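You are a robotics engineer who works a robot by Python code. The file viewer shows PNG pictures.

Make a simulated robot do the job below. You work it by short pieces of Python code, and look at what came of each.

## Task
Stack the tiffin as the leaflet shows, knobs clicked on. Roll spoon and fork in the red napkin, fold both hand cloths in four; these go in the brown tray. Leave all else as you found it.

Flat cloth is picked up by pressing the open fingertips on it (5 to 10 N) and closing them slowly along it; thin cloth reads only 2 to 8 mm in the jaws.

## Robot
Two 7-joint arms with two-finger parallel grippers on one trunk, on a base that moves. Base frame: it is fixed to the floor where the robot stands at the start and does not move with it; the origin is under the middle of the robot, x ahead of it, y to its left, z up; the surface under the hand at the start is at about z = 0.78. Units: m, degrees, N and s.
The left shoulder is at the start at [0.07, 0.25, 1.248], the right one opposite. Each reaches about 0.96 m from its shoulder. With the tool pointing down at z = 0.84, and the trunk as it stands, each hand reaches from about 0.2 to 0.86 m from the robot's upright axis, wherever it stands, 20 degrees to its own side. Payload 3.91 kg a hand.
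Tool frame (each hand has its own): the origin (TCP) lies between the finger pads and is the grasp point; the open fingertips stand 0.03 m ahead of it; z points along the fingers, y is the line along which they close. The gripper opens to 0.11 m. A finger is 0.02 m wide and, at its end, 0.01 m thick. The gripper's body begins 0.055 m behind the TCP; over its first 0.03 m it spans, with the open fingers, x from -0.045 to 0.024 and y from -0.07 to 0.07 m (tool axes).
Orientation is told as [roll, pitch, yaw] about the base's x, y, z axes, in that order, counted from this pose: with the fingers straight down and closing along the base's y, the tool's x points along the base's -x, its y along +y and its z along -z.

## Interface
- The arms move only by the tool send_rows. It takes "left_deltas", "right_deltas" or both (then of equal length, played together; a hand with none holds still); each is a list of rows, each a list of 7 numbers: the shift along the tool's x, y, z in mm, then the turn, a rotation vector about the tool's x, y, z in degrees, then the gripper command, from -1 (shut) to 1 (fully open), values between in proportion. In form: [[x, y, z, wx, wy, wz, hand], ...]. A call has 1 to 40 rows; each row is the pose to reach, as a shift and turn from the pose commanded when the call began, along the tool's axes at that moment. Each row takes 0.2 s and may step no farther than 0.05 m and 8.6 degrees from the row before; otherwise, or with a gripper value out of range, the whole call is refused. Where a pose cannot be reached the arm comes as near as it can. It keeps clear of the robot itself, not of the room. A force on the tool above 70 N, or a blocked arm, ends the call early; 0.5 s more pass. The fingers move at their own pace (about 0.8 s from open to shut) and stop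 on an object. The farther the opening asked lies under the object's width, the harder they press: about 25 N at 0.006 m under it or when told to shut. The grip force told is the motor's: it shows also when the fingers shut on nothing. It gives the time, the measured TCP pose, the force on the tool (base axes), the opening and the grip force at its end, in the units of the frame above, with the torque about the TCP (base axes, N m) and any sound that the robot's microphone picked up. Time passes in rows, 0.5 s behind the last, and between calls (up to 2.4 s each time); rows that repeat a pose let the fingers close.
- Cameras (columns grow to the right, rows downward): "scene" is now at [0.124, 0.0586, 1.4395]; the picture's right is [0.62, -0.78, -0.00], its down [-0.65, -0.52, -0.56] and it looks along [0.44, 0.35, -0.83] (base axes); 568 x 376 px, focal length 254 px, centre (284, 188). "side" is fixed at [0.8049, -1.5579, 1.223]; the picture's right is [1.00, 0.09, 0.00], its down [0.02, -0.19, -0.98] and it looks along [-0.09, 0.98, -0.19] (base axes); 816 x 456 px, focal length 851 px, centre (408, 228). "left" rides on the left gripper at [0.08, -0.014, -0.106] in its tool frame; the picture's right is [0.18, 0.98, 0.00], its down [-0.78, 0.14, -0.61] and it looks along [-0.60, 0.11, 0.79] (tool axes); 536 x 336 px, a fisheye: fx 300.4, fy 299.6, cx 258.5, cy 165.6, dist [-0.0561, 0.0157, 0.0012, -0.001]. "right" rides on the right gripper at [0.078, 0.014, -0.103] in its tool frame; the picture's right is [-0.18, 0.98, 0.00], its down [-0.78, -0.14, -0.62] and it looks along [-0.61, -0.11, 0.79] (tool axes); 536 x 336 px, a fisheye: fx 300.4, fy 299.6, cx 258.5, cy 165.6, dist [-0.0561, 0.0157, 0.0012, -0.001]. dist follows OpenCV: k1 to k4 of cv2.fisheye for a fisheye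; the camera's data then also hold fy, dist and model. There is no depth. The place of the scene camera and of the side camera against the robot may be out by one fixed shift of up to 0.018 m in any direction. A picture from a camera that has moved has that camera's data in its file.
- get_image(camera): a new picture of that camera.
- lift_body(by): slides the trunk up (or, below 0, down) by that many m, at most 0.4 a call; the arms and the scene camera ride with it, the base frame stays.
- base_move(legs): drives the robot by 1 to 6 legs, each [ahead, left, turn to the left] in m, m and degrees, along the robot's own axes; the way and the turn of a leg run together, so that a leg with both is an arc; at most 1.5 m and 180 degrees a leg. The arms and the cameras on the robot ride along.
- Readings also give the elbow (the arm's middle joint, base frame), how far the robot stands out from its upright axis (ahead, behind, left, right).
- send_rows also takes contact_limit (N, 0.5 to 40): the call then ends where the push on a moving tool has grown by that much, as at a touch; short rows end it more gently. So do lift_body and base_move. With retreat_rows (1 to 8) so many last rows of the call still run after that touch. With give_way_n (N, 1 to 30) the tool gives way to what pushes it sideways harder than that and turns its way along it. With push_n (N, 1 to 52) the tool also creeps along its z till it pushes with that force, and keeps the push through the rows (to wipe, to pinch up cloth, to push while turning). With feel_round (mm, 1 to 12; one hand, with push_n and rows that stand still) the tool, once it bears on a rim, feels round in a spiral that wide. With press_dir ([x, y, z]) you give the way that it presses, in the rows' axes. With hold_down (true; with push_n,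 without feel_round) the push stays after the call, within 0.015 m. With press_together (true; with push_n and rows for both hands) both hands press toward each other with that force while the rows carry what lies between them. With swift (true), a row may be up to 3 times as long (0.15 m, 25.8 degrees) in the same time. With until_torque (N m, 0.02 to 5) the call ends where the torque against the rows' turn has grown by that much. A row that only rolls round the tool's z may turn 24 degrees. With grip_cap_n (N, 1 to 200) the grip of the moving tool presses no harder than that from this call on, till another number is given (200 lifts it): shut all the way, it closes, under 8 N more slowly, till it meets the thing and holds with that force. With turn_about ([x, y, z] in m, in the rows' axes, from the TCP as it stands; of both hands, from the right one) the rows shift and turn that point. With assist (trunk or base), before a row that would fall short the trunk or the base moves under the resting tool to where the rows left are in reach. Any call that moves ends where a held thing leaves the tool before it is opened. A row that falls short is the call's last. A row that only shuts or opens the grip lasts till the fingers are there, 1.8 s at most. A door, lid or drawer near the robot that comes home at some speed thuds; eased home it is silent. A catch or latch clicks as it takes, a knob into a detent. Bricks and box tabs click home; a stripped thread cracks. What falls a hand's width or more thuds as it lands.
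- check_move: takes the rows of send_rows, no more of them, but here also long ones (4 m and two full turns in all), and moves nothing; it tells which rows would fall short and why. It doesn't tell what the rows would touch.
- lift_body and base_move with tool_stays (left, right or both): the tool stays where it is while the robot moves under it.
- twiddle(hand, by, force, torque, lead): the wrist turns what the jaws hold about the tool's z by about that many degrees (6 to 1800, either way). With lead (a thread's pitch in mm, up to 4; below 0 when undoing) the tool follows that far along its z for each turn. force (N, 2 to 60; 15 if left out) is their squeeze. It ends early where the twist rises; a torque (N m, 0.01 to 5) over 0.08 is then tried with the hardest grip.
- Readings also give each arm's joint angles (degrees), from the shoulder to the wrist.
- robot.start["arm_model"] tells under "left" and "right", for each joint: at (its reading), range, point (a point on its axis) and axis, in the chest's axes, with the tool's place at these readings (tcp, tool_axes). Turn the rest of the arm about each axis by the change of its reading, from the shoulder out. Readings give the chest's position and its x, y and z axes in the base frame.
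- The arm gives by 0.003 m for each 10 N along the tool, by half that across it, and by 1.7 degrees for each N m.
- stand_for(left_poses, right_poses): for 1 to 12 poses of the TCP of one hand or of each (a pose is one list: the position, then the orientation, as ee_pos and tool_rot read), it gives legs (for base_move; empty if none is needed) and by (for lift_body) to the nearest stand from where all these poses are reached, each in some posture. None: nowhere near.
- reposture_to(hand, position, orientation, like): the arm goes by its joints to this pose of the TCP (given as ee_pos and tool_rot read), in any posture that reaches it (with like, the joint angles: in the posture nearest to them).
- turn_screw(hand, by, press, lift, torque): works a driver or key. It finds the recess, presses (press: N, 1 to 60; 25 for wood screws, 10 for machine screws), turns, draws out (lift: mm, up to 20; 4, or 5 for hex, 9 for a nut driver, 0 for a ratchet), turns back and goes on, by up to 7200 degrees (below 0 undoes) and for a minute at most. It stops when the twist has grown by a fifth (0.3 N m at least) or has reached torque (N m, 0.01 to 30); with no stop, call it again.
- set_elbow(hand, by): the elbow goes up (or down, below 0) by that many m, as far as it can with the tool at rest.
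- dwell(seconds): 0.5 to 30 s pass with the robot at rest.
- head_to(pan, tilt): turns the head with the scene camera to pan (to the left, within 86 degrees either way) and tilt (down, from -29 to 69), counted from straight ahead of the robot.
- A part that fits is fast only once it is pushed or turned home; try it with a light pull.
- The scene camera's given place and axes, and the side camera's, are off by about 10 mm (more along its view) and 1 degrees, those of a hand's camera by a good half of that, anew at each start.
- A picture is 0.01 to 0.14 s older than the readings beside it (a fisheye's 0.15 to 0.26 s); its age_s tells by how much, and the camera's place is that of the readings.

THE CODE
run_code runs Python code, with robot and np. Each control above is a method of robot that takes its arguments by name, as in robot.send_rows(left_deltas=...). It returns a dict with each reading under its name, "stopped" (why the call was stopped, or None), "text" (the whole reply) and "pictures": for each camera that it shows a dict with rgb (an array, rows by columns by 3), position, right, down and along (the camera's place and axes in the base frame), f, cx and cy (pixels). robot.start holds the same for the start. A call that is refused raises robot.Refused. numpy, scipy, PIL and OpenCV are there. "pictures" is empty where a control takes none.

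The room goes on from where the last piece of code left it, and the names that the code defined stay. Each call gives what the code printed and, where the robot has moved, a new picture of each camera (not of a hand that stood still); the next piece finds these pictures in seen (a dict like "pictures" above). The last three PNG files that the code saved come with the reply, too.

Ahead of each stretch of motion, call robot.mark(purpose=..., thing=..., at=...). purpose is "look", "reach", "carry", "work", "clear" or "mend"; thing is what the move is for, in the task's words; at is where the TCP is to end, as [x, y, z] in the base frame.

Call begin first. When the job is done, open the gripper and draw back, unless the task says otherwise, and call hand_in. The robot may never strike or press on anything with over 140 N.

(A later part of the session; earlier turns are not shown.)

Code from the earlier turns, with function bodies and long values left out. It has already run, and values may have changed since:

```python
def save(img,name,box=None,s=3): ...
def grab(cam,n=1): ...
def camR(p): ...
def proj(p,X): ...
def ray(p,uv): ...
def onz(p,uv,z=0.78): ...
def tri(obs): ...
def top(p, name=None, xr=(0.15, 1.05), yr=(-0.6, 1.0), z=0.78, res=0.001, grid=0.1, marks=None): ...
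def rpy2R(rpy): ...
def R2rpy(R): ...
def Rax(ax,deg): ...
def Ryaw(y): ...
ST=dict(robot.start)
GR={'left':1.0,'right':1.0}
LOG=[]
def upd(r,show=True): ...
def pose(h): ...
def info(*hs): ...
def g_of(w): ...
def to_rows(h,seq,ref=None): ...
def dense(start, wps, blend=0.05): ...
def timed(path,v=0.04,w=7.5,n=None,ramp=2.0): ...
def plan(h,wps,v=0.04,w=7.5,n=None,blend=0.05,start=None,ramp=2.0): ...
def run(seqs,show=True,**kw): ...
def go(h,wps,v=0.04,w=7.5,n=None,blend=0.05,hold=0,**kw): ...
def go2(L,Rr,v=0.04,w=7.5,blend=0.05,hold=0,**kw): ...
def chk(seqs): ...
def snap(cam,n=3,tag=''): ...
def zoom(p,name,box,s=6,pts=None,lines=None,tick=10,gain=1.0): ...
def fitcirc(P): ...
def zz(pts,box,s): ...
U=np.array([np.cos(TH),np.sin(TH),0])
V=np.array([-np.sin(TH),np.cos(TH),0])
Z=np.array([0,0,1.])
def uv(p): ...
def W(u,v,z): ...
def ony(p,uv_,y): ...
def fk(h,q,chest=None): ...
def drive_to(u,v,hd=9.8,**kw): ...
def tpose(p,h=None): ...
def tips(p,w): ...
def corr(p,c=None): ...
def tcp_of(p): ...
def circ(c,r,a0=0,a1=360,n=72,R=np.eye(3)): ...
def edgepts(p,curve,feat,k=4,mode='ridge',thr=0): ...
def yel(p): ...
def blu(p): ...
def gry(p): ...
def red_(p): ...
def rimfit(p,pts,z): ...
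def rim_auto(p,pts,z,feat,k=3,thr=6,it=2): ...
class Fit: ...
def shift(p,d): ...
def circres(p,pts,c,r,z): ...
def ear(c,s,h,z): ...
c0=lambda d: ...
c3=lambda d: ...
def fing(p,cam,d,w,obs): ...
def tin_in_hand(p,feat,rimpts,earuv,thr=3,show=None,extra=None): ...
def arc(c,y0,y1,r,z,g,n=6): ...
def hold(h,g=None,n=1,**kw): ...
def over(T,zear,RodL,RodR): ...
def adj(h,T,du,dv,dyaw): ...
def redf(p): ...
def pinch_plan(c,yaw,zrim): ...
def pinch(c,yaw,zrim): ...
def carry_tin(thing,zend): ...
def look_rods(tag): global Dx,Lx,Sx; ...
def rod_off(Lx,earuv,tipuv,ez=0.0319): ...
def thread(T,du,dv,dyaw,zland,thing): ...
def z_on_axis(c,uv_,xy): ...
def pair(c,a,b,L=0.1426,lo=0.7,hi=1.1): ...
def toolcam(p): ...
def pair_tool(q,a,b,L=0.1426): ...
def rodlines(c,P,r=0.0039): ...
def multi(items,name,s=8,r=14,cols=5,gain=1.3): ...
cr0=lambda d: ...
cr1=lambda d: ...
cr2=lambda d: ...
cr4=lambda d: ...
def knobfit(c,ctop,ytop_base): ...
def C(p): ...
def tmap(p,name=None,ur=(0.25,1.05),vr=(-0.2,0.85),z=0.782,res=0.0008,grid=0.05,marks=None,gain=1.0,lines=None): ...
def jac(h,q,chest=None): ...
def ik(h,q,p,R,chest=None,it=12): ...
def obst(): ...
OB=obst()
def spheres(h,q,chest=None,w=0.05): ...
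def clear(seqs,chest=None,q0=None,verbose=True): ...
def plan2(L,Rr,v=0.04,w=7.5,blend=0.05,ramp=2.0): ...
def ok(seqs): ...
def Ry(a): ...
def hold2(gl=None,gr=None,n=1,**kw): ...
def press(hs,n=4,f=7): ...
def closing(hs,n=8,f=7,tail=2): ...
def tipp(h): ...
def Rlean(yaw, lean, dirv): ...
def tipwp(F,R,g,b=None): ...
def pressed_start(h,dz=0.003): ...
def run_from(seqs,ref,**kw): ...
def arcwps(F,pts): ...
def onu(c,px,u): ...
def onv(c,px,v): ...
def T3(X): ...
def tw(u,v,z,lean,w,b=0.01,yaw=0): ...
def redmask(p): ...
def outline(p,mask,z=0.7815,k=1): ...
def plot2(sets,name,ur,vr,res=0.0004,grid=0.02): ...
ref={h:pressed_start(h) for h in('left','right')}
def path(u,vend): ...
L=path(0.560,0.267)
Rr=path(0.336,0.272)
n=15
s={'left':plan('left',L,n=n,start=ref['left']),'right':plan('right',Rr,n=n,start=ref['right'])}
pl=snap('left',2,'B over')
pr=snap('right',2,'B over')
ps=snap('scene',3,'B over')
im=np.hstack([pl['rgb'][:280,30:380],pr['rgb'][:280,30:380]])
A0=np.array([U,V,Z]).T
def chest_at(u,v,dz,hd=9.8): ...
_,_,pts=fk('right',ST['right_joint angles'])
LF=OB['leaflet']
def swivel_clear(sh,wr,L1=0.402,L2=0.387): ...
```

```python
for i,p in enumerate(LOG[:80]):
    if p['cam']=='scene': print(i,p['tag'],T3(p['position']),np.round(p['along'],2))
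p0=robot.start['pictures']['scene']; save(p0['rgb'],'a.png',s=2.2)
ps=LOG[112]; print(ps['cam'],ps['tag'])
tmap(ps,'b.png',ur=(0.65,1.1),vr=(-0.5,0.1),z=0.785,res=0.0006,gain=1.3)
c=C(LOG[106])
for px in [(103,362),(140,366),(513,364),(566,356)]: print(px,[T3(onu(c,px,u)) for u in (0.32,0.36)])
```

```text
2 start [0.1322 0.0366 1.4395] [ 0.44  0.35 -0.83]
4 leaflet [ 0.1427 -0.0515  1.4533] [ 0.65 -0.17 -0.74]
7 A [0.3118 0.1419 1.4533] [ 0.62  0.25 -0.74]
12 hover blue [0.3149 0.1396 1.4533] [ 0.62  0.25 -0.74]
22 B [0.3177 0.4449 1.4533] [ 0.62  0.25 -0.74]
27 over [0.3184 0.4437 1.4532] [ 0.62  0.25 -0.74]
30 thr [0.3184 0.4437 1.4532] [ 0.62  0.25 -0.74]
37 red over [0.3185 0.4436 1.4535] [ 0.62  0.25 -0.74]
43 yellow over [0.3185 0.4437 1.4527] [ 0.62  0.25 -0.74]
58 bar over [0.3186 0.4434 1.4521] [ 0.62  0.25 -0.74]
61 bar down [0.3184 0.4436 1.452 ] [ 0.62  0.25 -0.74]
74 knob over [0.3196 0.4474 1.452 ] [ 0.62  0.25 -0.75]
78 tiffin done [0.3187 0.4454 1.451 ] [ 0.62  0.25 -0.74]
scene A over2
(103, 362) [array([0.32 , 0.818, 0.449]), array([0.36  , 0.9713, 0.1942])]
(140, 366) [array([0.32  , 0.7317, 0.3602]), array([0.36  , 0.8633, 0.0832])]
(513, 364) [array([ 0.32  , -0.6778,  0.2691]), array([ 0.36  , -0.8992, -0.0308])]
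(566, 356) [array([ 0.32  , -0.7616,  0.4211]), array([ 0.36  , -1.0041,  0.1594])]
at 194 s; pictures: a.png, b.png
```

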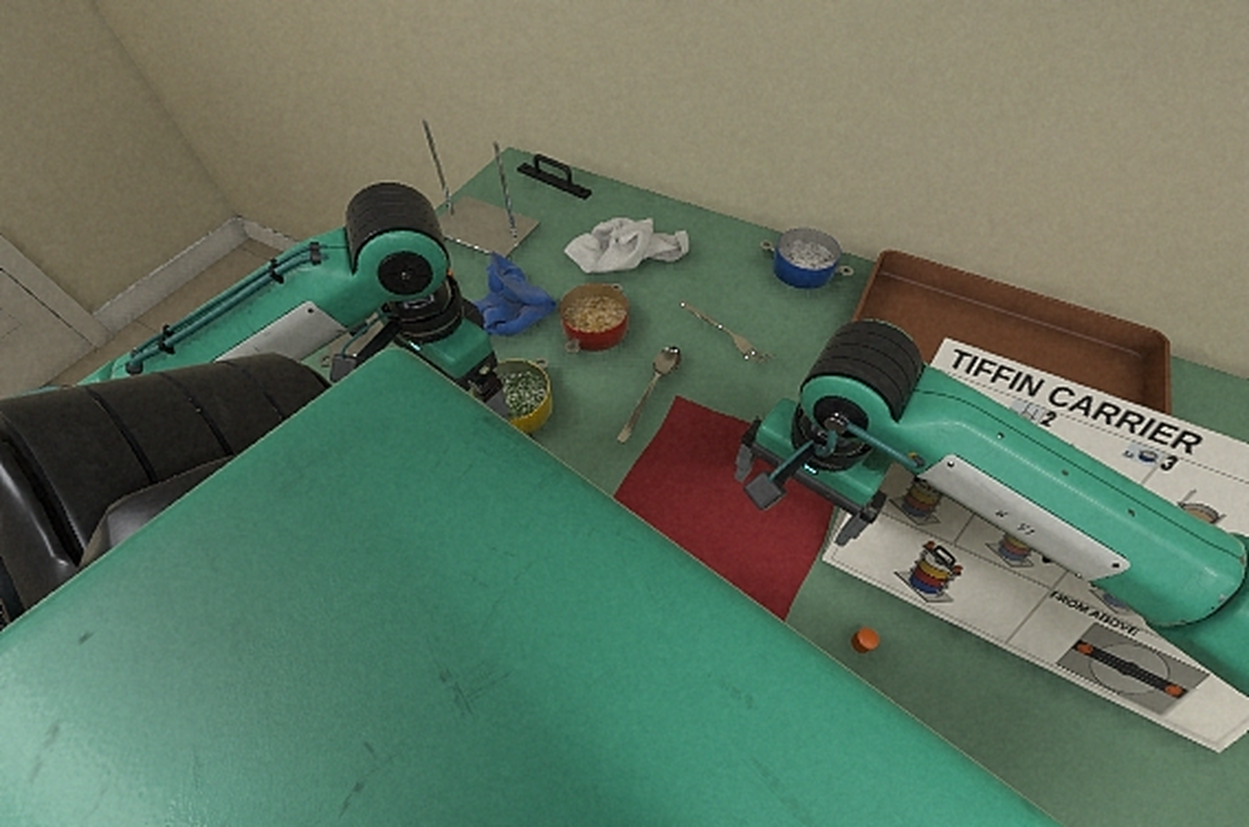

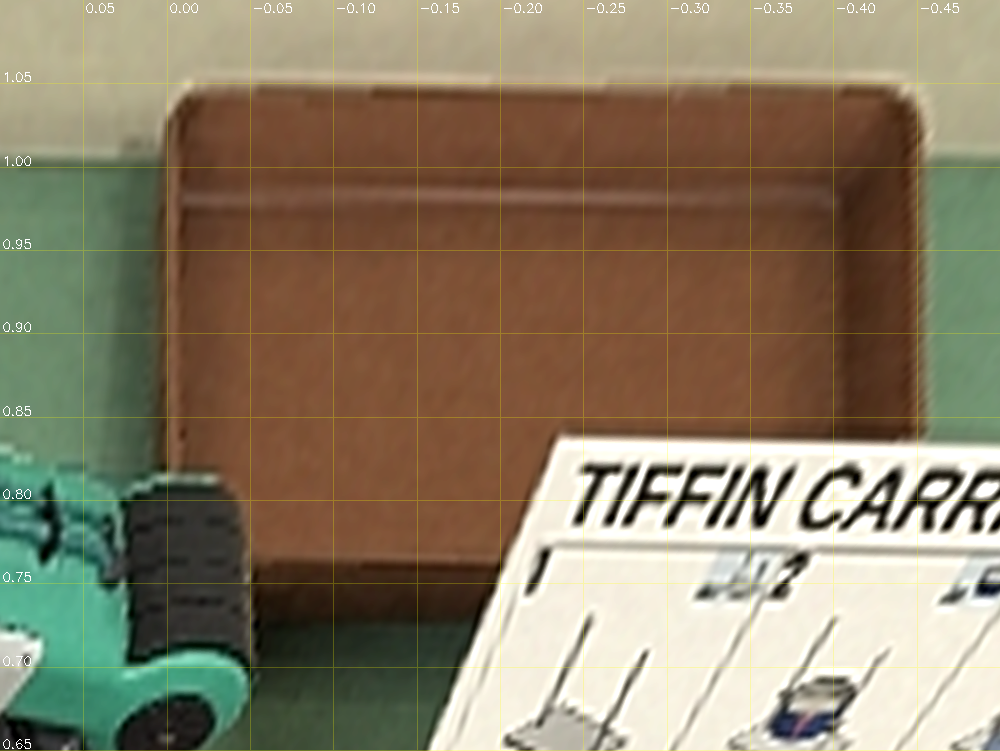

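```python
L=[tw(0.560,0.270,0.785,0,0.0,0),tw(0.560,0.279,0.785,0,0.016,0.002),tw(0.560,0.296,0.792,0,0.02,0.008),tw(0.555,0.295,0.84,0,0.04,0.03),tw(0.455,0.208,0.862,0,0.075)]
Rr=[tw(0.337,0.274,0.786,0,0.0,0),tw(0.337,0.283,0.786,0,0.016,0.002),tw(0.337,0.300,0.793,0,0.02,0.008),tw(0.335,0.295,0.85,0,0.03,0.04),tw(0.33,0.10,0.93,0,0.04,0.08),tw(0.385,-0.09,1.05,0,0.04)]
s0=plan2(L[:3],Rr[:3],v=0.008,w=4,ramp=1)
e={h:s0[h][-1] for h in s0}
sR=plan('right',Rr[3:],v=0.042,start=e['right'],ramp=1.5); sL=plan('left',L[3:],n=len(sR),start=e['left'],ramp=1.5)
s={'left':s0['left']+sL,'right':s0['right']+sR}; print(len(sR),len(s0['left']))
out,Q=clear(s); chk(s)
print(T3(fk('right',Q['right'])[2]))
for t in np.linspace(0,1,5):
    ch=chest_at(0.03+0.25*t,0.21-0.26*t,0.1); S=spheres('right',Q['right'],ch); print(round((np.linalg.norm(S[:,None,:3]-LF[None],axis=2).min(1)-S[:,3]).min(),3),end=' ')
```

```text
14 6
clear {('left', 'table'): (0.082, 2), ('right', 'leaflet'): (0.068, 3, 5), ('right', 'table'): (0.083, 1), 'arms': (0.067, 7, (17, 19))} ik err 0.0145 {'left': array([  74.,   20., -100.,  113.,   70.,  -82.,   96.]), 'right': array([  81.,   74.,  -75.,  142.,  -87.,   96., -112.])}
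right hand would fall short: row 15, 16, 17, 18, 19, 20 (row 15: joint 4 at its end (1 is at the shoulder); short by 0.035 m and 0.0 degrees; another posture of the arm reaches the last pose; with assist the robot looks for a place from which the rows are in reach)
[[ 0.1031  0.0312  1.2469]
 [ 0.1027 -0.0444  1.2468]
 [ 0.135  -0.1599  1.2412]
 [ 0.2296 -0.4239  1.2305]
 [ 0.2919 -0.3222  1.244 ]
 [ 0.3851 -0.09    1.2699]
 [ 0.385  -0.09    1.2149]]
0.234 0.183 0.141 0.117 0.122
at 194 s; pictures: scene, side
```

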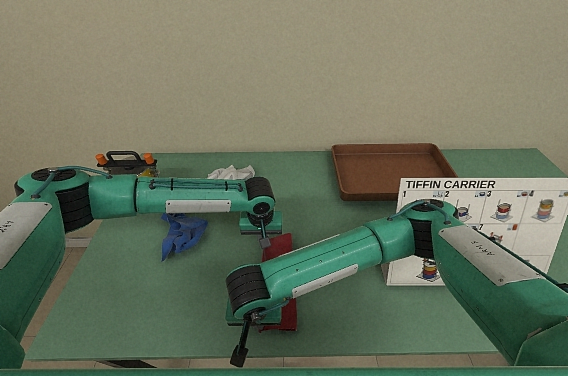

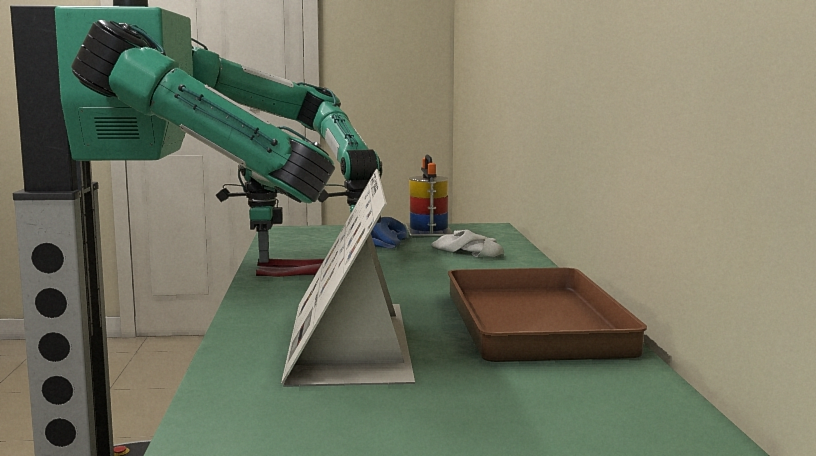

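```python
Rr2=[tw(0.345,0.295,0.85,0,0.03,0.04),tw(0.40,0.08,0.89,0,0.04,0.08),tw(0.385,-0.16,0.93,0,0.04,0.08,yaw=-15),tw(0.29,-0.29,0.95,0,0.04,yaw=-35)]
sR=plan('right',Rr2,v=0.046,start=e['right'],ramp=1.5); sL=plan('left',L[3:],n=10,start=e['left'],ramp=1.5)
s={'left':s0['left']+sL[:1]*0+[e['left']]*0+sL,'right':s0['right']+sR}; print(len(sR),len(s0['left']))
out,Q=clear(s); chk(s)
print(T3(fk('right',Q['right'])[2]))
for t in np.linspace(0,1,5):
    ch=chest_at(0.03+0.25*t,0.21-0.26*t,0.1); S=spheres('right',Q['right'],ch); print(round((np.linalg.norm(S[:,None,:3]-LF[None],axis=2).min(1)-S[:,3]).min(),3),end=' ')
```

```text
17 6
clear {('left', 'table'): (0.082, 2), ('right', 'leaflet'): (0.068, 3, 5), ('right', 'table'): (0.083, 1), 'arms': (0.034, 10, (17, 22))} ik err 0.0001 {'left': array([  74.,   20., -100.,  113.,   70.,  -82.,   96.]), 'right': array([  74.,  114.,  -94.,  137., -100.,   72., -121.])}
every row is in reach
[[ 0.1031  0.0312  1.2469]
 [ 0.1027 -0.0444  1.2468]
 [ 0.0554 -0.1539  1.2604]
 [-0.038  -0.4174  1.2858]
 [ 0.0719 -0.3891  1.2465]
 [ 0.29   -0.29    1.1699]
 [ 0.2901 -0.29    1.1149]]
0.246 0.193 0.14 0.087 0.045
at 194 s; pictures: scene, side
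```

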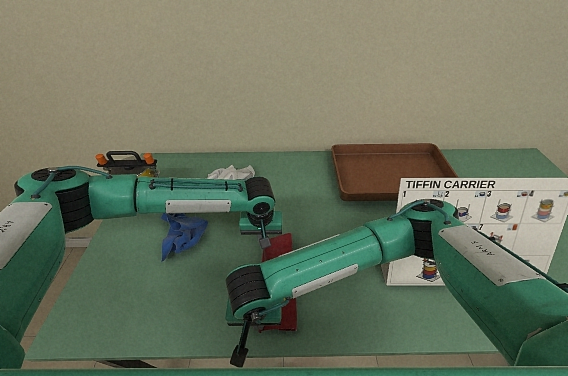

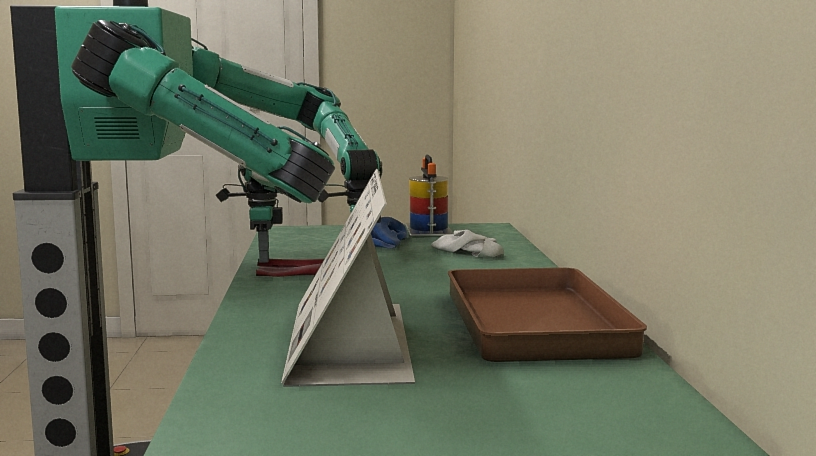

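```python
Rr2=[tw(0.342,0.295,0.85,0,0.03,0.04),tw(0.385,0.08,0.885,0,0.04,0.08),tw(0.385,-0.17,0.94,0,0.04,0.08,yaw=-20),tw(0.25,-0.33,0.985,0,0.04,yaw=-45)]
sR=plan('right',Rr2,v=0.046,start=e['right'],ramp=1.5); sL=plan('left',[tw(0.56,0.29,0.85,0,0.04,0.03),tw(0.53,0.225,0.87,0,0.065,0.03),tw(0.455,0.206,0.862,0,0.075)],n=14,start=e['left'],ramp=1.5)
s={'left':s0['left']+sL,'right':s0['right']+sR}
out,Q=clear(s)
ch=chest_at(0.28,-0.05,0.1); S=spheres('right',Q['right'],ch); print(round((np.linalg.norm(S[:,None,:3]-LF[None],axis=2).min(1)-S[:,3]).min(),3))
if 'fall short' not in chk(s)['text'] and out['arms'][0]>0.04:
    robot.mark(purpose='clear',thing='red napkin',at=list(map(float,sL[-1][0]))); run(s)
    pl=snap('left',2,'roll hover'); ps=snap('scene',3,'roll hover'); pd=snap('side',3,'roll hover')
    save(np.clip(pl['rgb']*1.6,0,255).astype(np.uint8),'b.png',s=2.3)
    tmap(ps,'c.png',ur=(0.28,0.65),vr=(0.05,0.35),res=0.0005,gain=1.4)
```

```text
clear {('left', 'table'): (0.082, 2), ('right', 'leaflet'): (0.068, 3, 5), ('right', 'table'): (0.083, 1), 'arms': (0.061, 7, (17, 19))} ik err 0.0001 {'left': array([  75.,   20., -100.,  113.,   70.,  -82.,   96.]), 'right': array([  77.,  125.,  -91.,  136.,  -94.,   76., -123.])}
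0.111
every row is in reach
t 199.5 stopped: None
   > left joints allow a turn about the tool's z of: [270.0, -90.0]
   > right joints allow a turn about the tool's z of: [290.0, -50.0]
left p [0.4134, 0.28, 0.8922] rot [0.1, -0.1, 9.9] F [0.6, -0.1, 0.5] T [0.02, 0.08, 0.0] w 0.0756 gf 0.3 
    q [75.2, 19.8, -100.4, 113.1, 70.7, -81.8, 96.4] elbow [0.37, 0.644, 1.1429]
right p [0.3013, -0.2832, 1.0136] rot [0.2, 0.1, -35.2] F [0.3, 0.1, 0.0] T [0.0, 0.05, 0.0] w 0.0388 gf 0.1 
    q [75.5, 125.2, -90.3, 136.6, -93.0, 75.4, -123.7] elbow [-0.0431, -0.3929, 1.298]
at 200 s; pictures: scene, right, left, side, b.png, c.png
```

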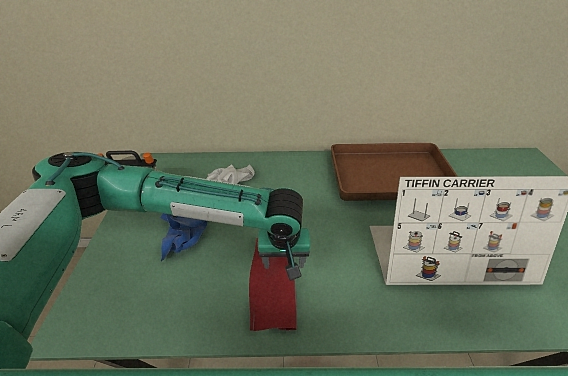

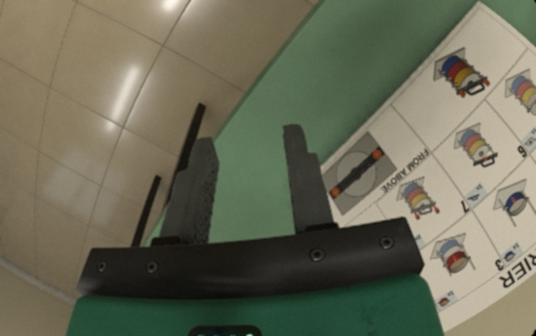

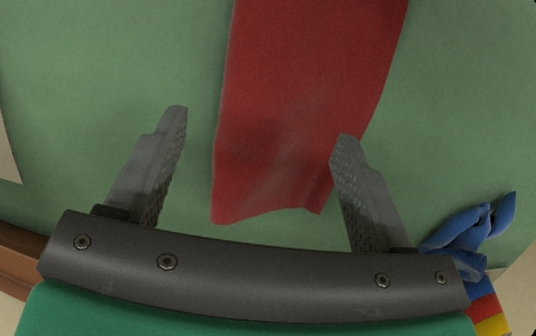

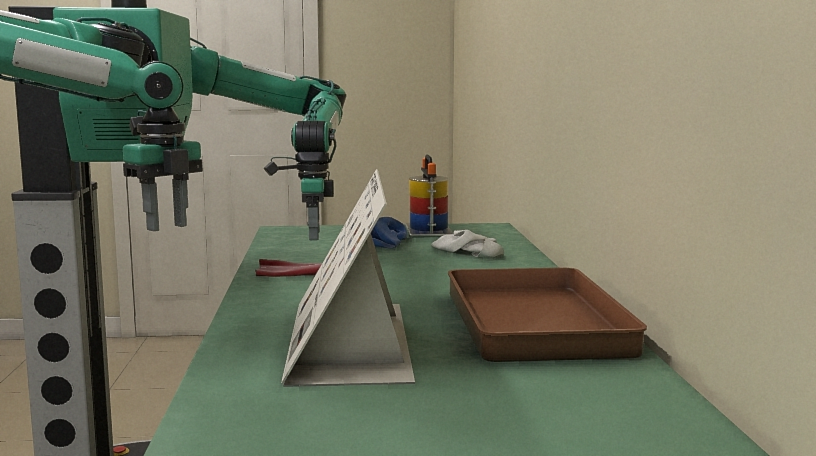

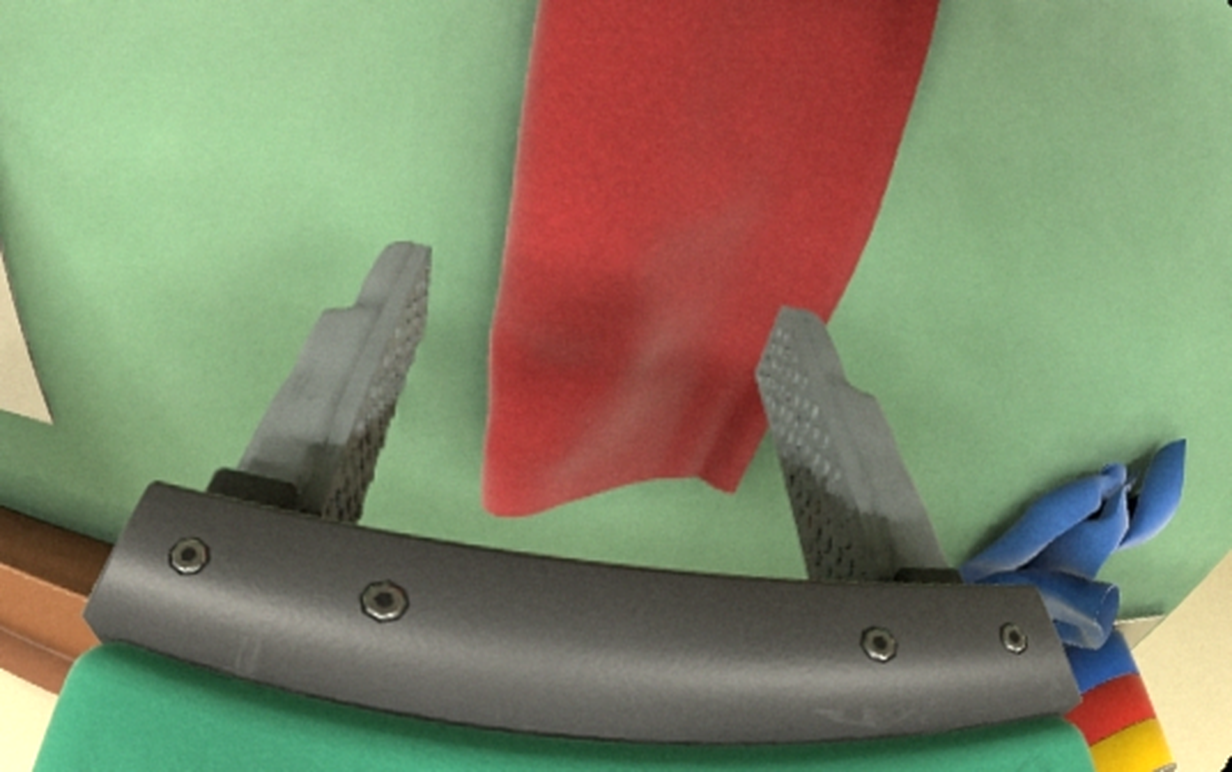

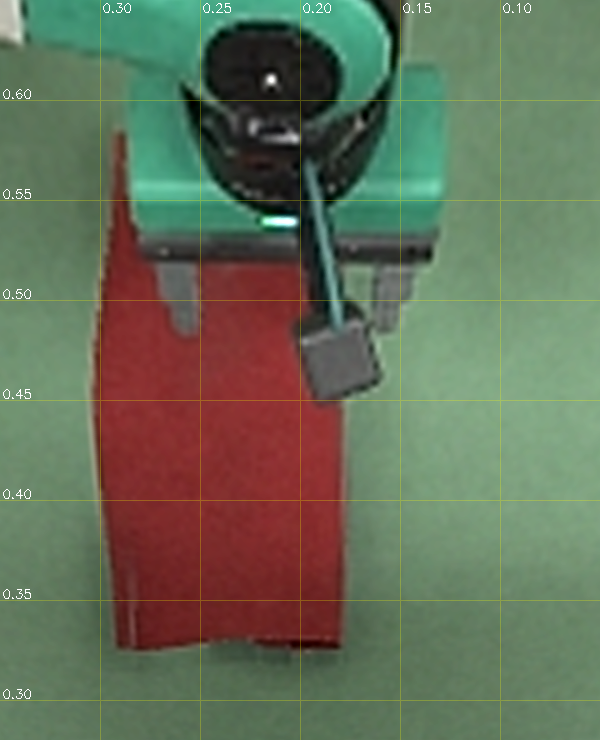

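```python
L=[tw(0.452,0.206,0.81,0,0.072,0.01),tw(0.452,0.206,0.7835,0,0.072)]
s={'left':plan('left',L,v=0.022,ramp=1.5)}
if ok(s):
    robot.mark(purpose='reach',thing='red napkin roll',at=list(map(float,L[-1][0]))); run(s)
    rows=[[0,0,0,0,0,0,float(g)] for g in list(np.linspace(GR['left'],-1,7)[1:])+[-1]]
    r=upd(robot.send_rows(left_deltas=rows,grip_cap_n=16)); GR['left']=-1; info('left')
pl=snap('left',2,'roll grip'); ps=snap('scene',3,'roll grip'); pd=snap('side',3,'roll grip')
save(np.clip(pl['rgb']*1.6,0,255).astype(np.uint8),'b.png',s=2.3)
tmap(ps,'c.png',ur=(0.28,0.65),vr=(0.05,0.35),res=0.0005,gain=1.4)
```

```text
clear {('left', 'table'): (0.08, 5)} ik err 0.0001 {'left': array([  69.,   19., -105.,  107.,   64.,  -76.,   94.])}
every row is in reach
t 201.1 stopped: None
   > left joints allow a turn about the tool's z of: [280.0, -120.0]
left p [0.4101, 0.28, 0.8127] rot [0.2, 0.0, 9.9] F [0.9, -0.1, 0.4] T [0.01, 0.11, 0.01] w 0.0724 gf 0.1 
    q [68.8, 18.6, -105.3, 107.0, 63.4, -76.2, 94.9] elbow [0.3591, 0.635, 1.1022]
t 205.3 stopped: None
   > left joints allow a turn about the tool's z of: [280.0, -120.0]
left p [0.4098, 0.2801, 0.8137] rot [0.0, -0.3, 9.8] F [0.6, -0.6, 2.8] T [-0.01, 0.09, 0.0] w 0.0084 gf 14.0 
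    q [68.7, 18.7, -105.2, 107.3, 63.1, -76.2, 95.0] elbow [0.3581, 0.6363, 1.1019]
at 208 s; pictures: scene, left, side, b.png, c.png
```

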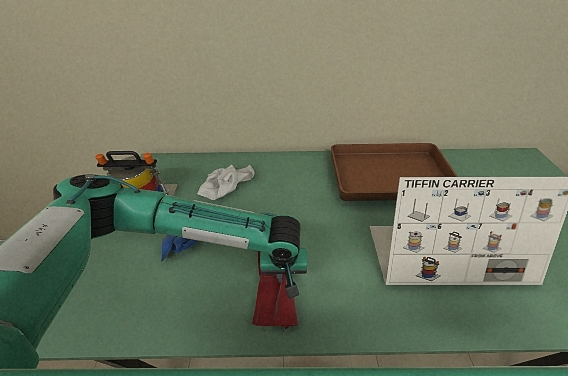

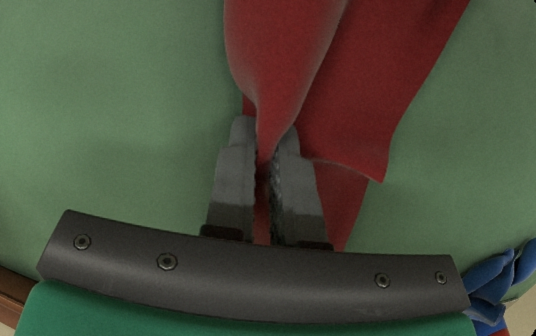

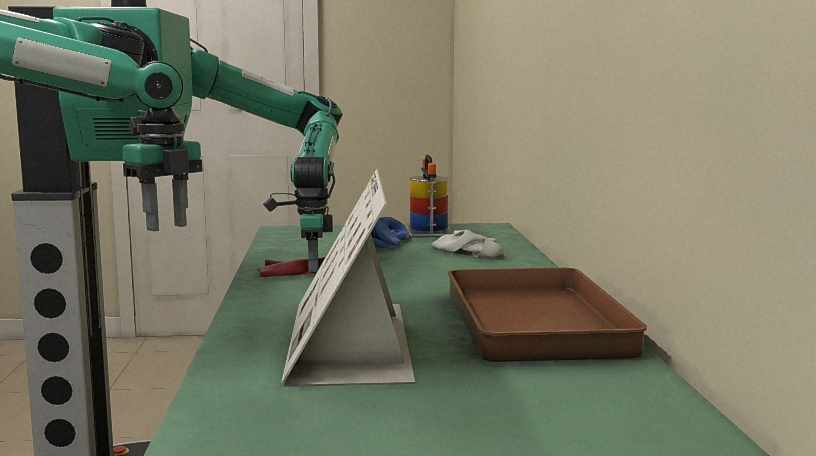

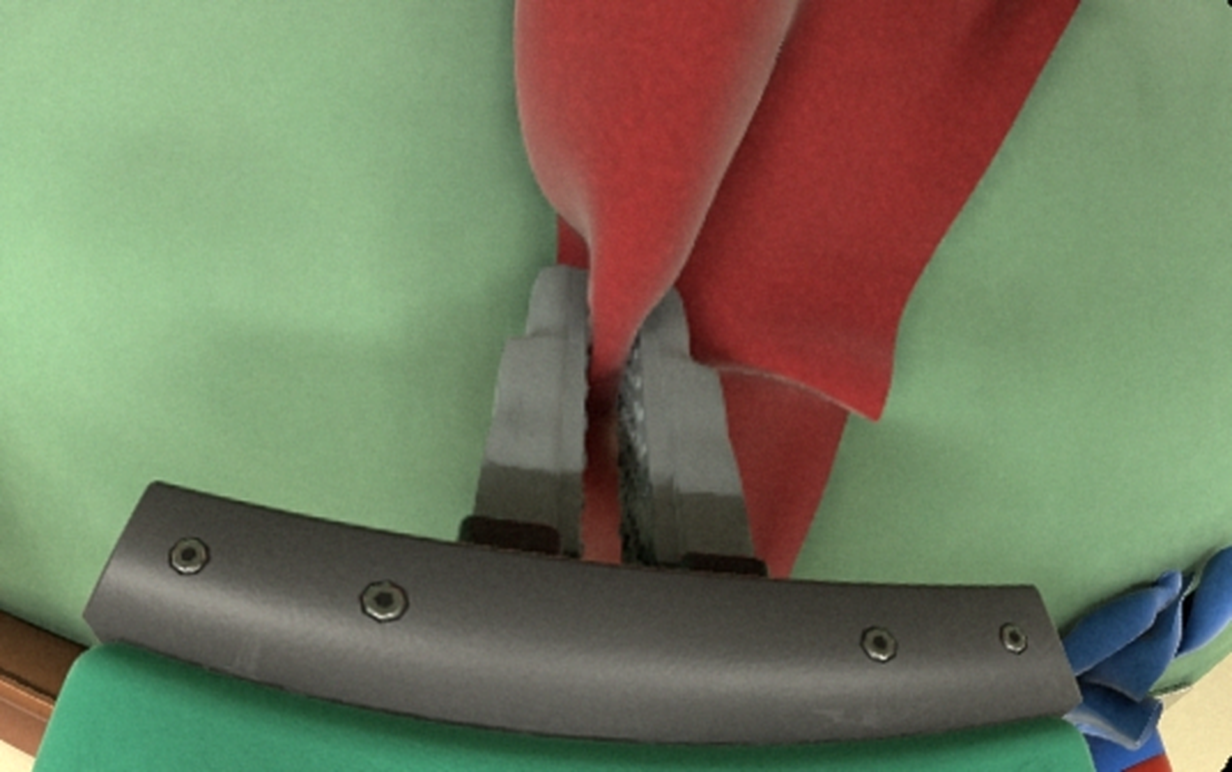

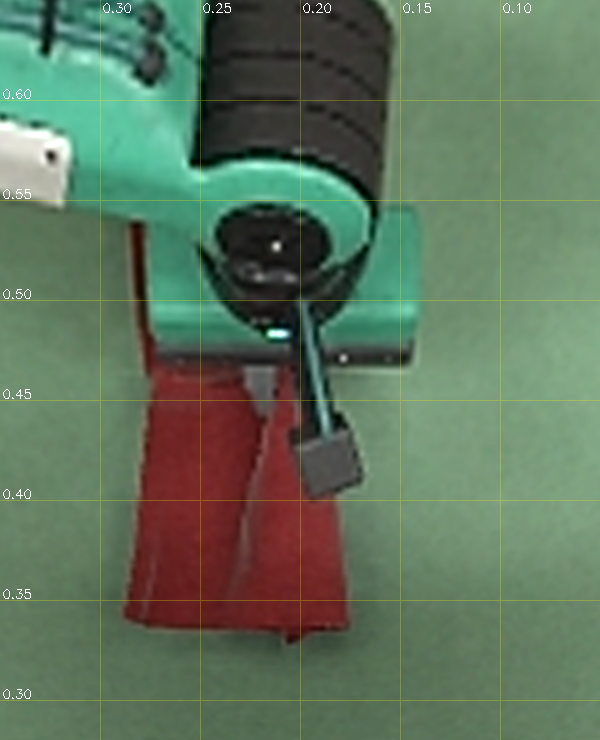

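```python
L=[tw(0.452,0.206,0.81,0,0,0.01),tw(0.456,0.215,0.865,0,0)]
s={'left':plan('left',L,v=0.016,ramp=2)}
robot.mark(purpose='carry',thing='red napkin roll',at=list(map(float,L[-1][0]))); run(s)
pl=snap('left',2,'roll up'); ps=snap('scene',3,'roll up'); pd=snap('side',3,'roll up'); pr=snap('right',2,'roll up')
save(np.clip(pl['rgb']*1.6,0,255).astype(np.uint8),'b.png',s=2)
zoom(ps,'a.png',(220,190,340,340),6,gain=1.4)
zoom(pd,'c.png',(230,180,380,300),7,gain=1.3)
```

```text
t 209.5 stopped: None
   > left joints allow a turn about the tool's z of: [270.0, -80.0]
left p [0.4129, 0.2899, 0.8948] rot [0.1, 0.3, 9.9] F [0.5, 0.0, -0.9] T [0.0, 0.07, 0.0] w 0.006 gf 13.5 
    q [75.2, 21.3, -100.2, 113.8, 71.1, -81.7, 95.6] elbow [0.3649, 0.6529, 1.1461]
at 210 s; pictures: scene, left, side, b.png, a.png, c.png
```

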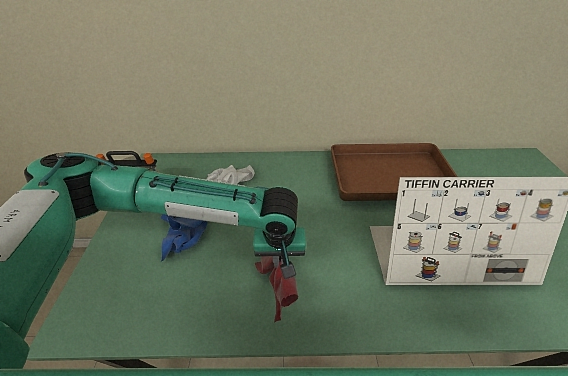

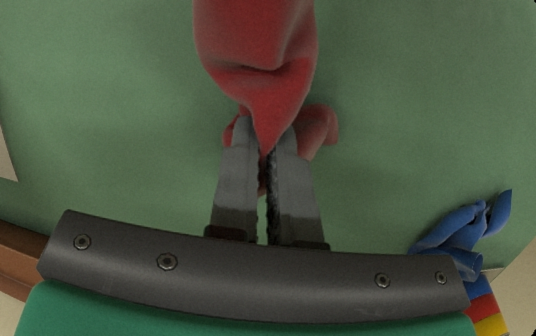

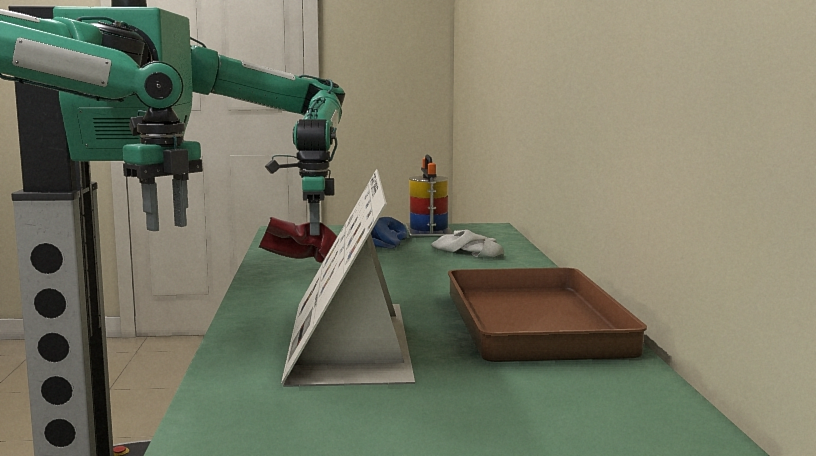

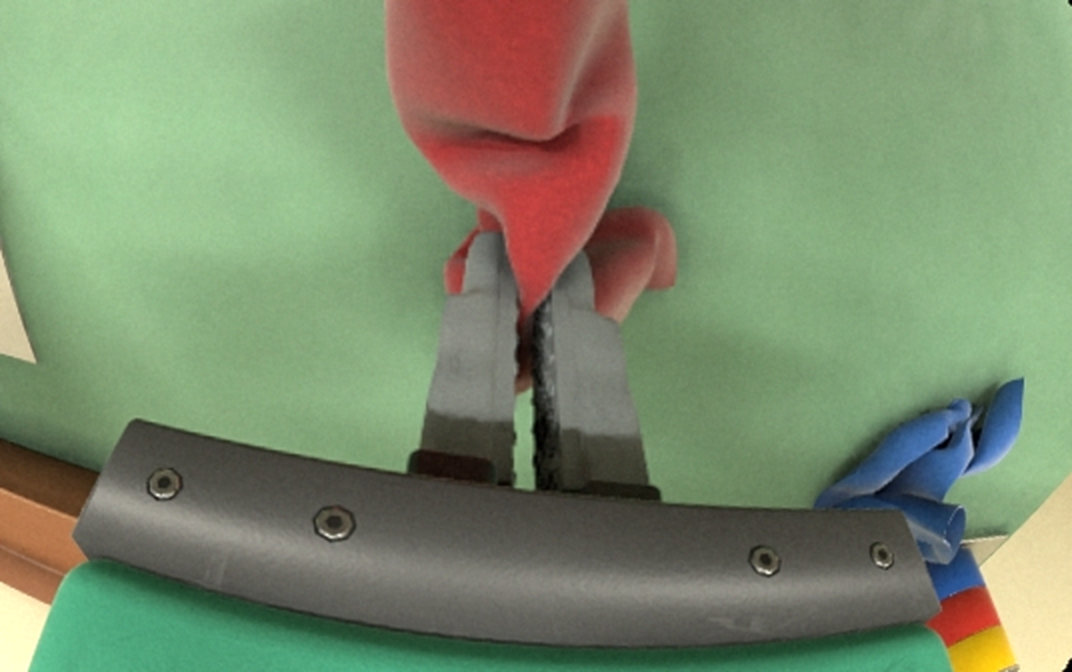

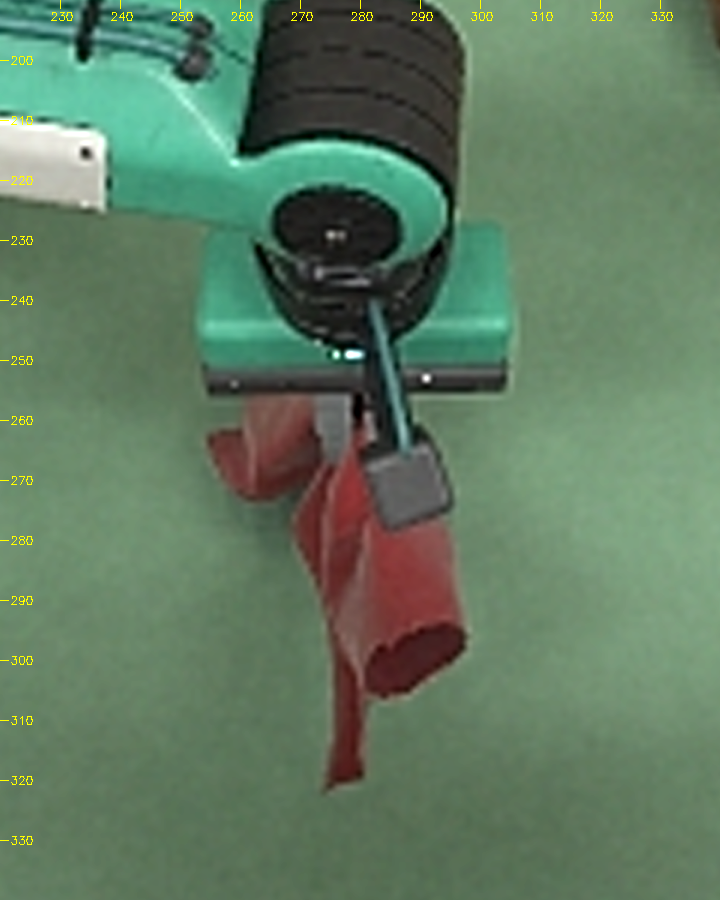

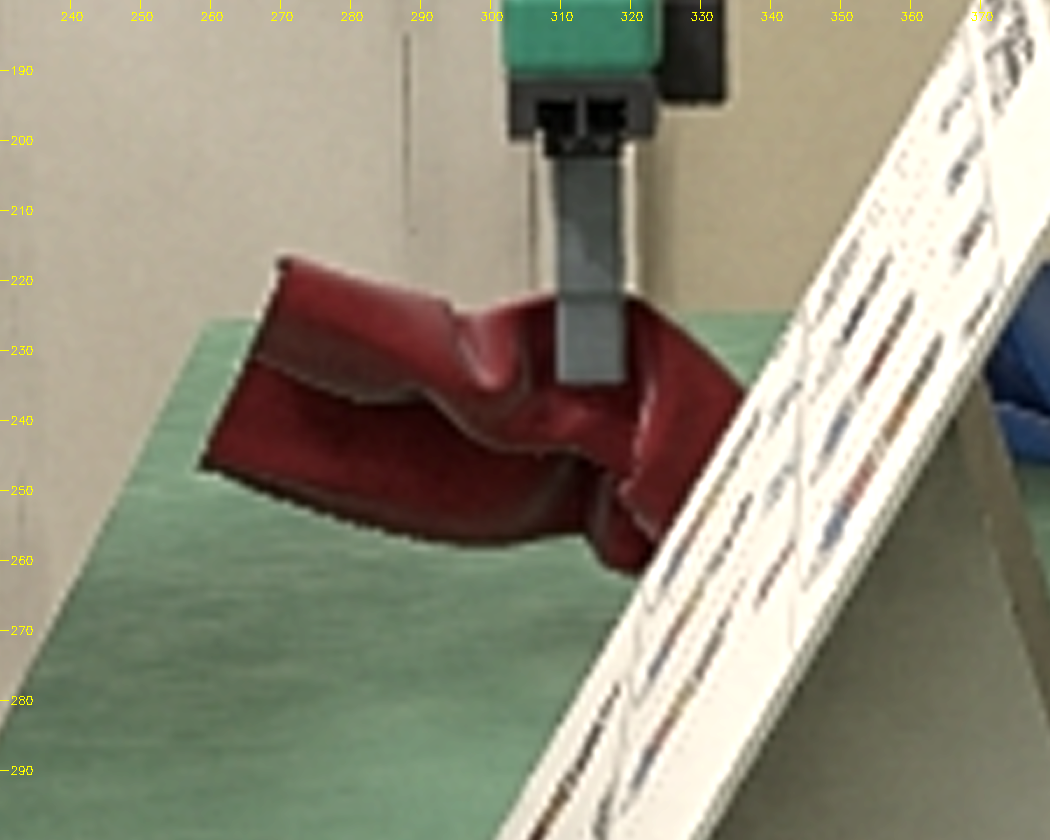

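```python
cl,cs,cd=C(pl),C(ps),C(pd)
print('near top',T3(onv(cd,(270.5,217),0.21)),'near bottom',T3(onv(cd,(266,232),0.2)),'tail corner',T3(onv(cd,(259,247),0.23)))
for px in [(295,224),(310,222),(321,222),(335,236),(290,236),(300,243),(314,245),(320,250),(324,258),(322,262),(300,258)]: print(px,T3(onv(cd,px,0.215)))
for u in (0.52,0.54,0.56,0.58): print(u,T3(onu(cl,(263,196),u)))
X,e=tri([(cs,(255,262.5)),(cl,(338,143))]); print(T3(X),e)
X,e=tri([(cs,(274,322)),(cd,(259,247))]); print(T3(X),e)
zoom(pl,'a.png',(200,80,360,250),6,gain=2)
print(ST['left_force'],ST['left_wrist_torque'],ST['left_grip_width'])
```

```text
near top [0.3598 0.21   0.9076] near bottom [0.3497 0.2    0.8759] tail corner [0.3302 0.23   0.8364]
(295, 224) [0.4128 0.215  0.89  ]
(310, 222) [0.446 0.215 0.894]
(321, 222) [0.4704 0.215  0.8935]
(335, 236) [0.5008 0.215  0.8612]
(290, 236) [0.4009 0.215  0.8631]
(300, 243) [0.4226 0.215  0.8467]
(314, 245) [0.4536 0.215  0.8416]
(320, 250) [0.4667 0.215  0.8299]
(324, 258) [0.4752 0.215  0.8114]
(322, 262) [0.4705 0.215  0.8023]
(300, 258) [0.4217 0.215  0.8125]
0.52 [0.52   0.2293 0.8394]
0.54 [0.54   0.2335 0.8177]
0.56 [0.56   0.2376 0.7961]
0.58 [0.58   0.2418 0.7744]
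[0.4983 0.2896 0.7869] [array([-0.1,  0.3]), array([-0.4,  1. ])]
[0.3295 0.2309 0.836 ] [array([-0.1, -0.3]), array([-0.4,  0.1])]
[0.5, 0.0, -0.9] [0.0, 0.07, 0.0] 0.006
at 210 s; pictures: a.png
```

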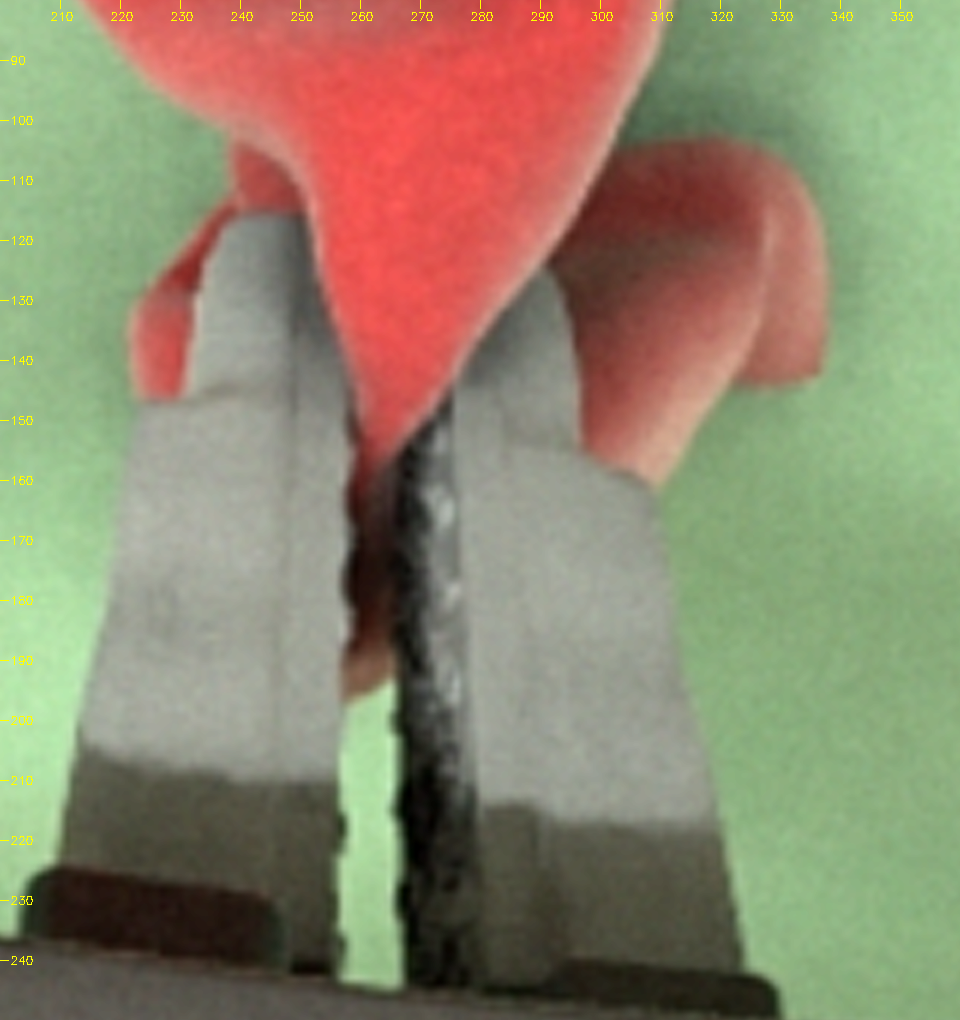

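```python
for i in list(range(82,96))+list(range(len(LOG)-10,len(LOG))):
    p=LOG[i]; st=p['st']; print(i,p['cam'],p['tag'],'| L',T3(np.array(st['left_ee_pos'])),st['left_force'],st['left_wrist_torque'],st['left_grip_width'],'| R',T3(np.array(st['right_ee_pos'])),st['right_force'],st['right_wrist_torque'],st['right_grip_width'])
im=np.vstack([np.hstack([LOG[82]['rgb'],LOG[83]['rgb']]),np.hstack([LOG[88]['rgb'],LOG[93]['rgb']])]); save(np.clip(im*1.3,0,255).astype(np.uint8),'a.png',s=1.4)
c=C(LOG[87]); q=proj(c,np.array(LOG[87]['st']['right_ee_pos'])); zoom(LOG[87],'b.png',(q[0]-70,q[1]-30,q[0]+70,q[1]+50),8)
```

```text
82 left hover spoon | L [0.5552 0.2353 0.8658] [0.5, 0.2, 0.0] [-0.03, 0.08, 0.0] 0.039 | R [0.7253 0.1952 0.8655] [0.4, -0.1, 0.1] [0.02, 0.06, -0.01] 0.0392
83 right hover fork | L [0.5552 0.2353 0.8658] [0.5, 0.2, 0.0] [-0.03, 0.08, 0.0] 0.039 | R [0.7253 0.1952 0.8655] [0.4, -0.1, 0.1] [0.02, 0.06, -0.01] 0.0392
84 left spoon gripped | L [0.5564 0.2343 0.8143] [0.4, 0.3, 0.1] [-0.02, 0.05, 0.01] 0.0066 | R [0.7298 0.1928 0.812 ] [0.4, -0.2, 0.5] [0.01, 0.05, -0.01] 0.0068
85 right fork gripped | L [0.5564 0.2343 0.8143] [0.4, 0.3, 0.1] [-0.02, 0.05, 0.01] 0.0066 | R [0.7298 0.1928 0.812 ] [0.4, -0.2, 0.5] [0.01, 0.05, -0.01] 0.0068
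86 left spoon down | L [0.4456 0.1201 0.8156] [0.6, 0.3, 0.3] [-0.04, 0.09, 0.0] 0.0066 | R [0.68   0.1899 0.9297] [0.6, 0.0, -0.5] [0.01, 0.1, 0.0] 0.0068
87 side fork in hand | L [0.4456 0.1201 0.8156] [0.6, 0.3, 0.3] [-0.04, 0.09, 0.0] 0.0066 | R [0.68   0.1899 0.9297] [0.6, 0.0, -0.5] [0.01, 0.1, 0.0] 0.0068
88 left fork over | L [0.4985 0.3303 0.9   ] [0.5, 0.1, 0.2] [-0.02, 0.06, -0.01] 0.0456 | R [0.4406 0.1209 0.8551] [0.3, 0.0, -0.9] [0.0, 0.06, -0.01] 0.0068
89 right fork over | L [0.4985 0.3303 0.9   ] [0.5, 0.1, 0.2] [-0.02, 0.06, -0.01] 0.0456 | R [0.4406 0.1209 0.8551] [0.3, 0.0, -0.9] [0.0, 0.06, -0.01] 0.0068
90 side fork over | L [0.4985 0.3303 0.9   ] [0.5, 0.1, 0.2] [-0.02, 0.06, -0.01] 0.0456 | R [0.4406 0.1209 0.8551] [0.3, 0.0, -0.9] [0.0, 0.06, -0.01] 0.0068
91 scene fork over | L [0.4985 0.3303 0.9   ] [0.5, 0.1, 0.2] [-0.02, 0.06, -0.01] 0.0456 | R [0.4406 0.1209 0.8551] [0.3, 0.0, -0.9] [0.0, 0.06, -0.01] 0.0068
92 side fork down | L [0.4984 0.3301 0.8999] [0.4, 0.4, 0.3] [-0.06, 0.06, 0.0] 0.0456 | R [0.4443 0.1256 0.823 ] [0.5, -0.1, 0.0] [0.0, 0.07, -0.01] 0.0068
93 left fork down | L [0.4984 0.3301 0.8999] [0.4, 0.4, 0.3] [-0.06, 0.06, 0.0] 0.0456 | R [0.4443 0.1256 0.823 ] [0.5, -0.1, 0.0] [0.0, 0.07, -0.01] 0.0068
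94 left edge A | L [0.5451 0.174  0.825 ] [0.3, 0.1, 0.4] [-0.02, 0.04, 0.01] 0.0366 | R [0.3463 0.1794 0.8251] [0.4, 0.0, -0.1] [0.02, 0.06, -0.01] 0.0358
95 right edge A | L [0.5451 0.174  0.825 ] [0.3, 0.1, 0.4] [-0.02, 0.04, 0.01] 0.0366 | R [0.3463 0.1794 0.8251] [0.4, 0.0, -0.1] [0.02, 0.06, -0.01] 0.0358
123 left roll hover | L [0.455  0.2055 0.8922] [0.6, -0.1, 0.5] [0.02, 0.08, 0.0] 0.0756 | R [ 0.2487 -0.3304  1.0136] [0.3, 0.1, 0.0] [0.0, 0.05, 0.0] 0.0388
124 scene roll hover | L [0.455  0.2055 0.8922] [0.6, -0.1, 0.5] [0.02, 0.08, 0.0] 0.0756 | R [ 0.2487 -0.3304  1.0136] [0.3, 0.1, 0.0] [0.0, 0.05, 0.0] 0.0388
125 side roll hover | L [0.455  0.2055 0.8922] [0.6, -0.1, 0.5] [0.02, 0.08, 0.0] 0.0756 | R [ 0.2487 -0.3304  1.0136] [0.3, 0.1, 0.0] [0.0, 0.05, 0.0] 0.0388
126 left roll grip | L [0.4515 0.2063 0.8137] [0.6, -0.6, 2.8] [-0.01, 0.09, 0.0] 0.0084 | R [ 0.2488 -0.3305  1.0135] [0.3, 0.2, 0.0] [-0.01, 0.05, 0.0] 0.0388
127 scene roll grip | L [0.4515 0.2063 0.8137] [0.6, -0.6, 2.8] [-0.01, 0.09, 0.0] 0.0084 | R [ 0.2488 -0.3305  1.0135] [0.3, 0.2, 0.0] [-0.01, 0.05, 0.0] 0.0388
128 side roll grip | L [0.4515 0.2063 0.8137] [0.6, -0.6, 2.8] [-0.01, 0.09, 0.0] 0.0084 | R [ 0.2488 -0.3305  1.0135] [0.3, 0.2, 0.0] [-0.01, 0.05, 0.0] 0.0388
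129 left roll up | L [0.4562 0.2154 0.8948] [0.5, 0.0, -0.9] [0.0, 0.07, 0.0] 0.006 | R [ 0.2488 -0.3305  1.0135] [0.3, 0.2, 0.0] [-0.01, 0.05, -0.01] 0.0388
130 scene roll up | L [0.4562 0.2154 0.8948] [0.5, 0.0, -0.9] [0.0, 0.07, 0.0] 0.006 | R [ 0.2488 -0.3305  1.0135] [0.3, 0.2, 0.0] [-0.01, 0.05, -0.01] 0.0388
131 side roll up | L [0.4562 0.2154 0.8948] [0.5, 0.0, -0.9] [0.0, 0.07, 0.0] 0.006 | R [ 0.2488 -0.3305  1.0135] [0.3, 0.2, 0.0] [-0.01, 0.05, -0.01] 0.0388
132 right roll up | L [0.4562 0.2154 0.8948] [0.5, 0.0, -0.9] [0.0, 0.07, 0.0] 0.006 | R [ 0.2488 -0.3305  1.0135] [0.3, 0.2, 0.0] [-0.01, 0.05, -0.01] 0.0388
at 210 s; pictures: a.png, b.png
```

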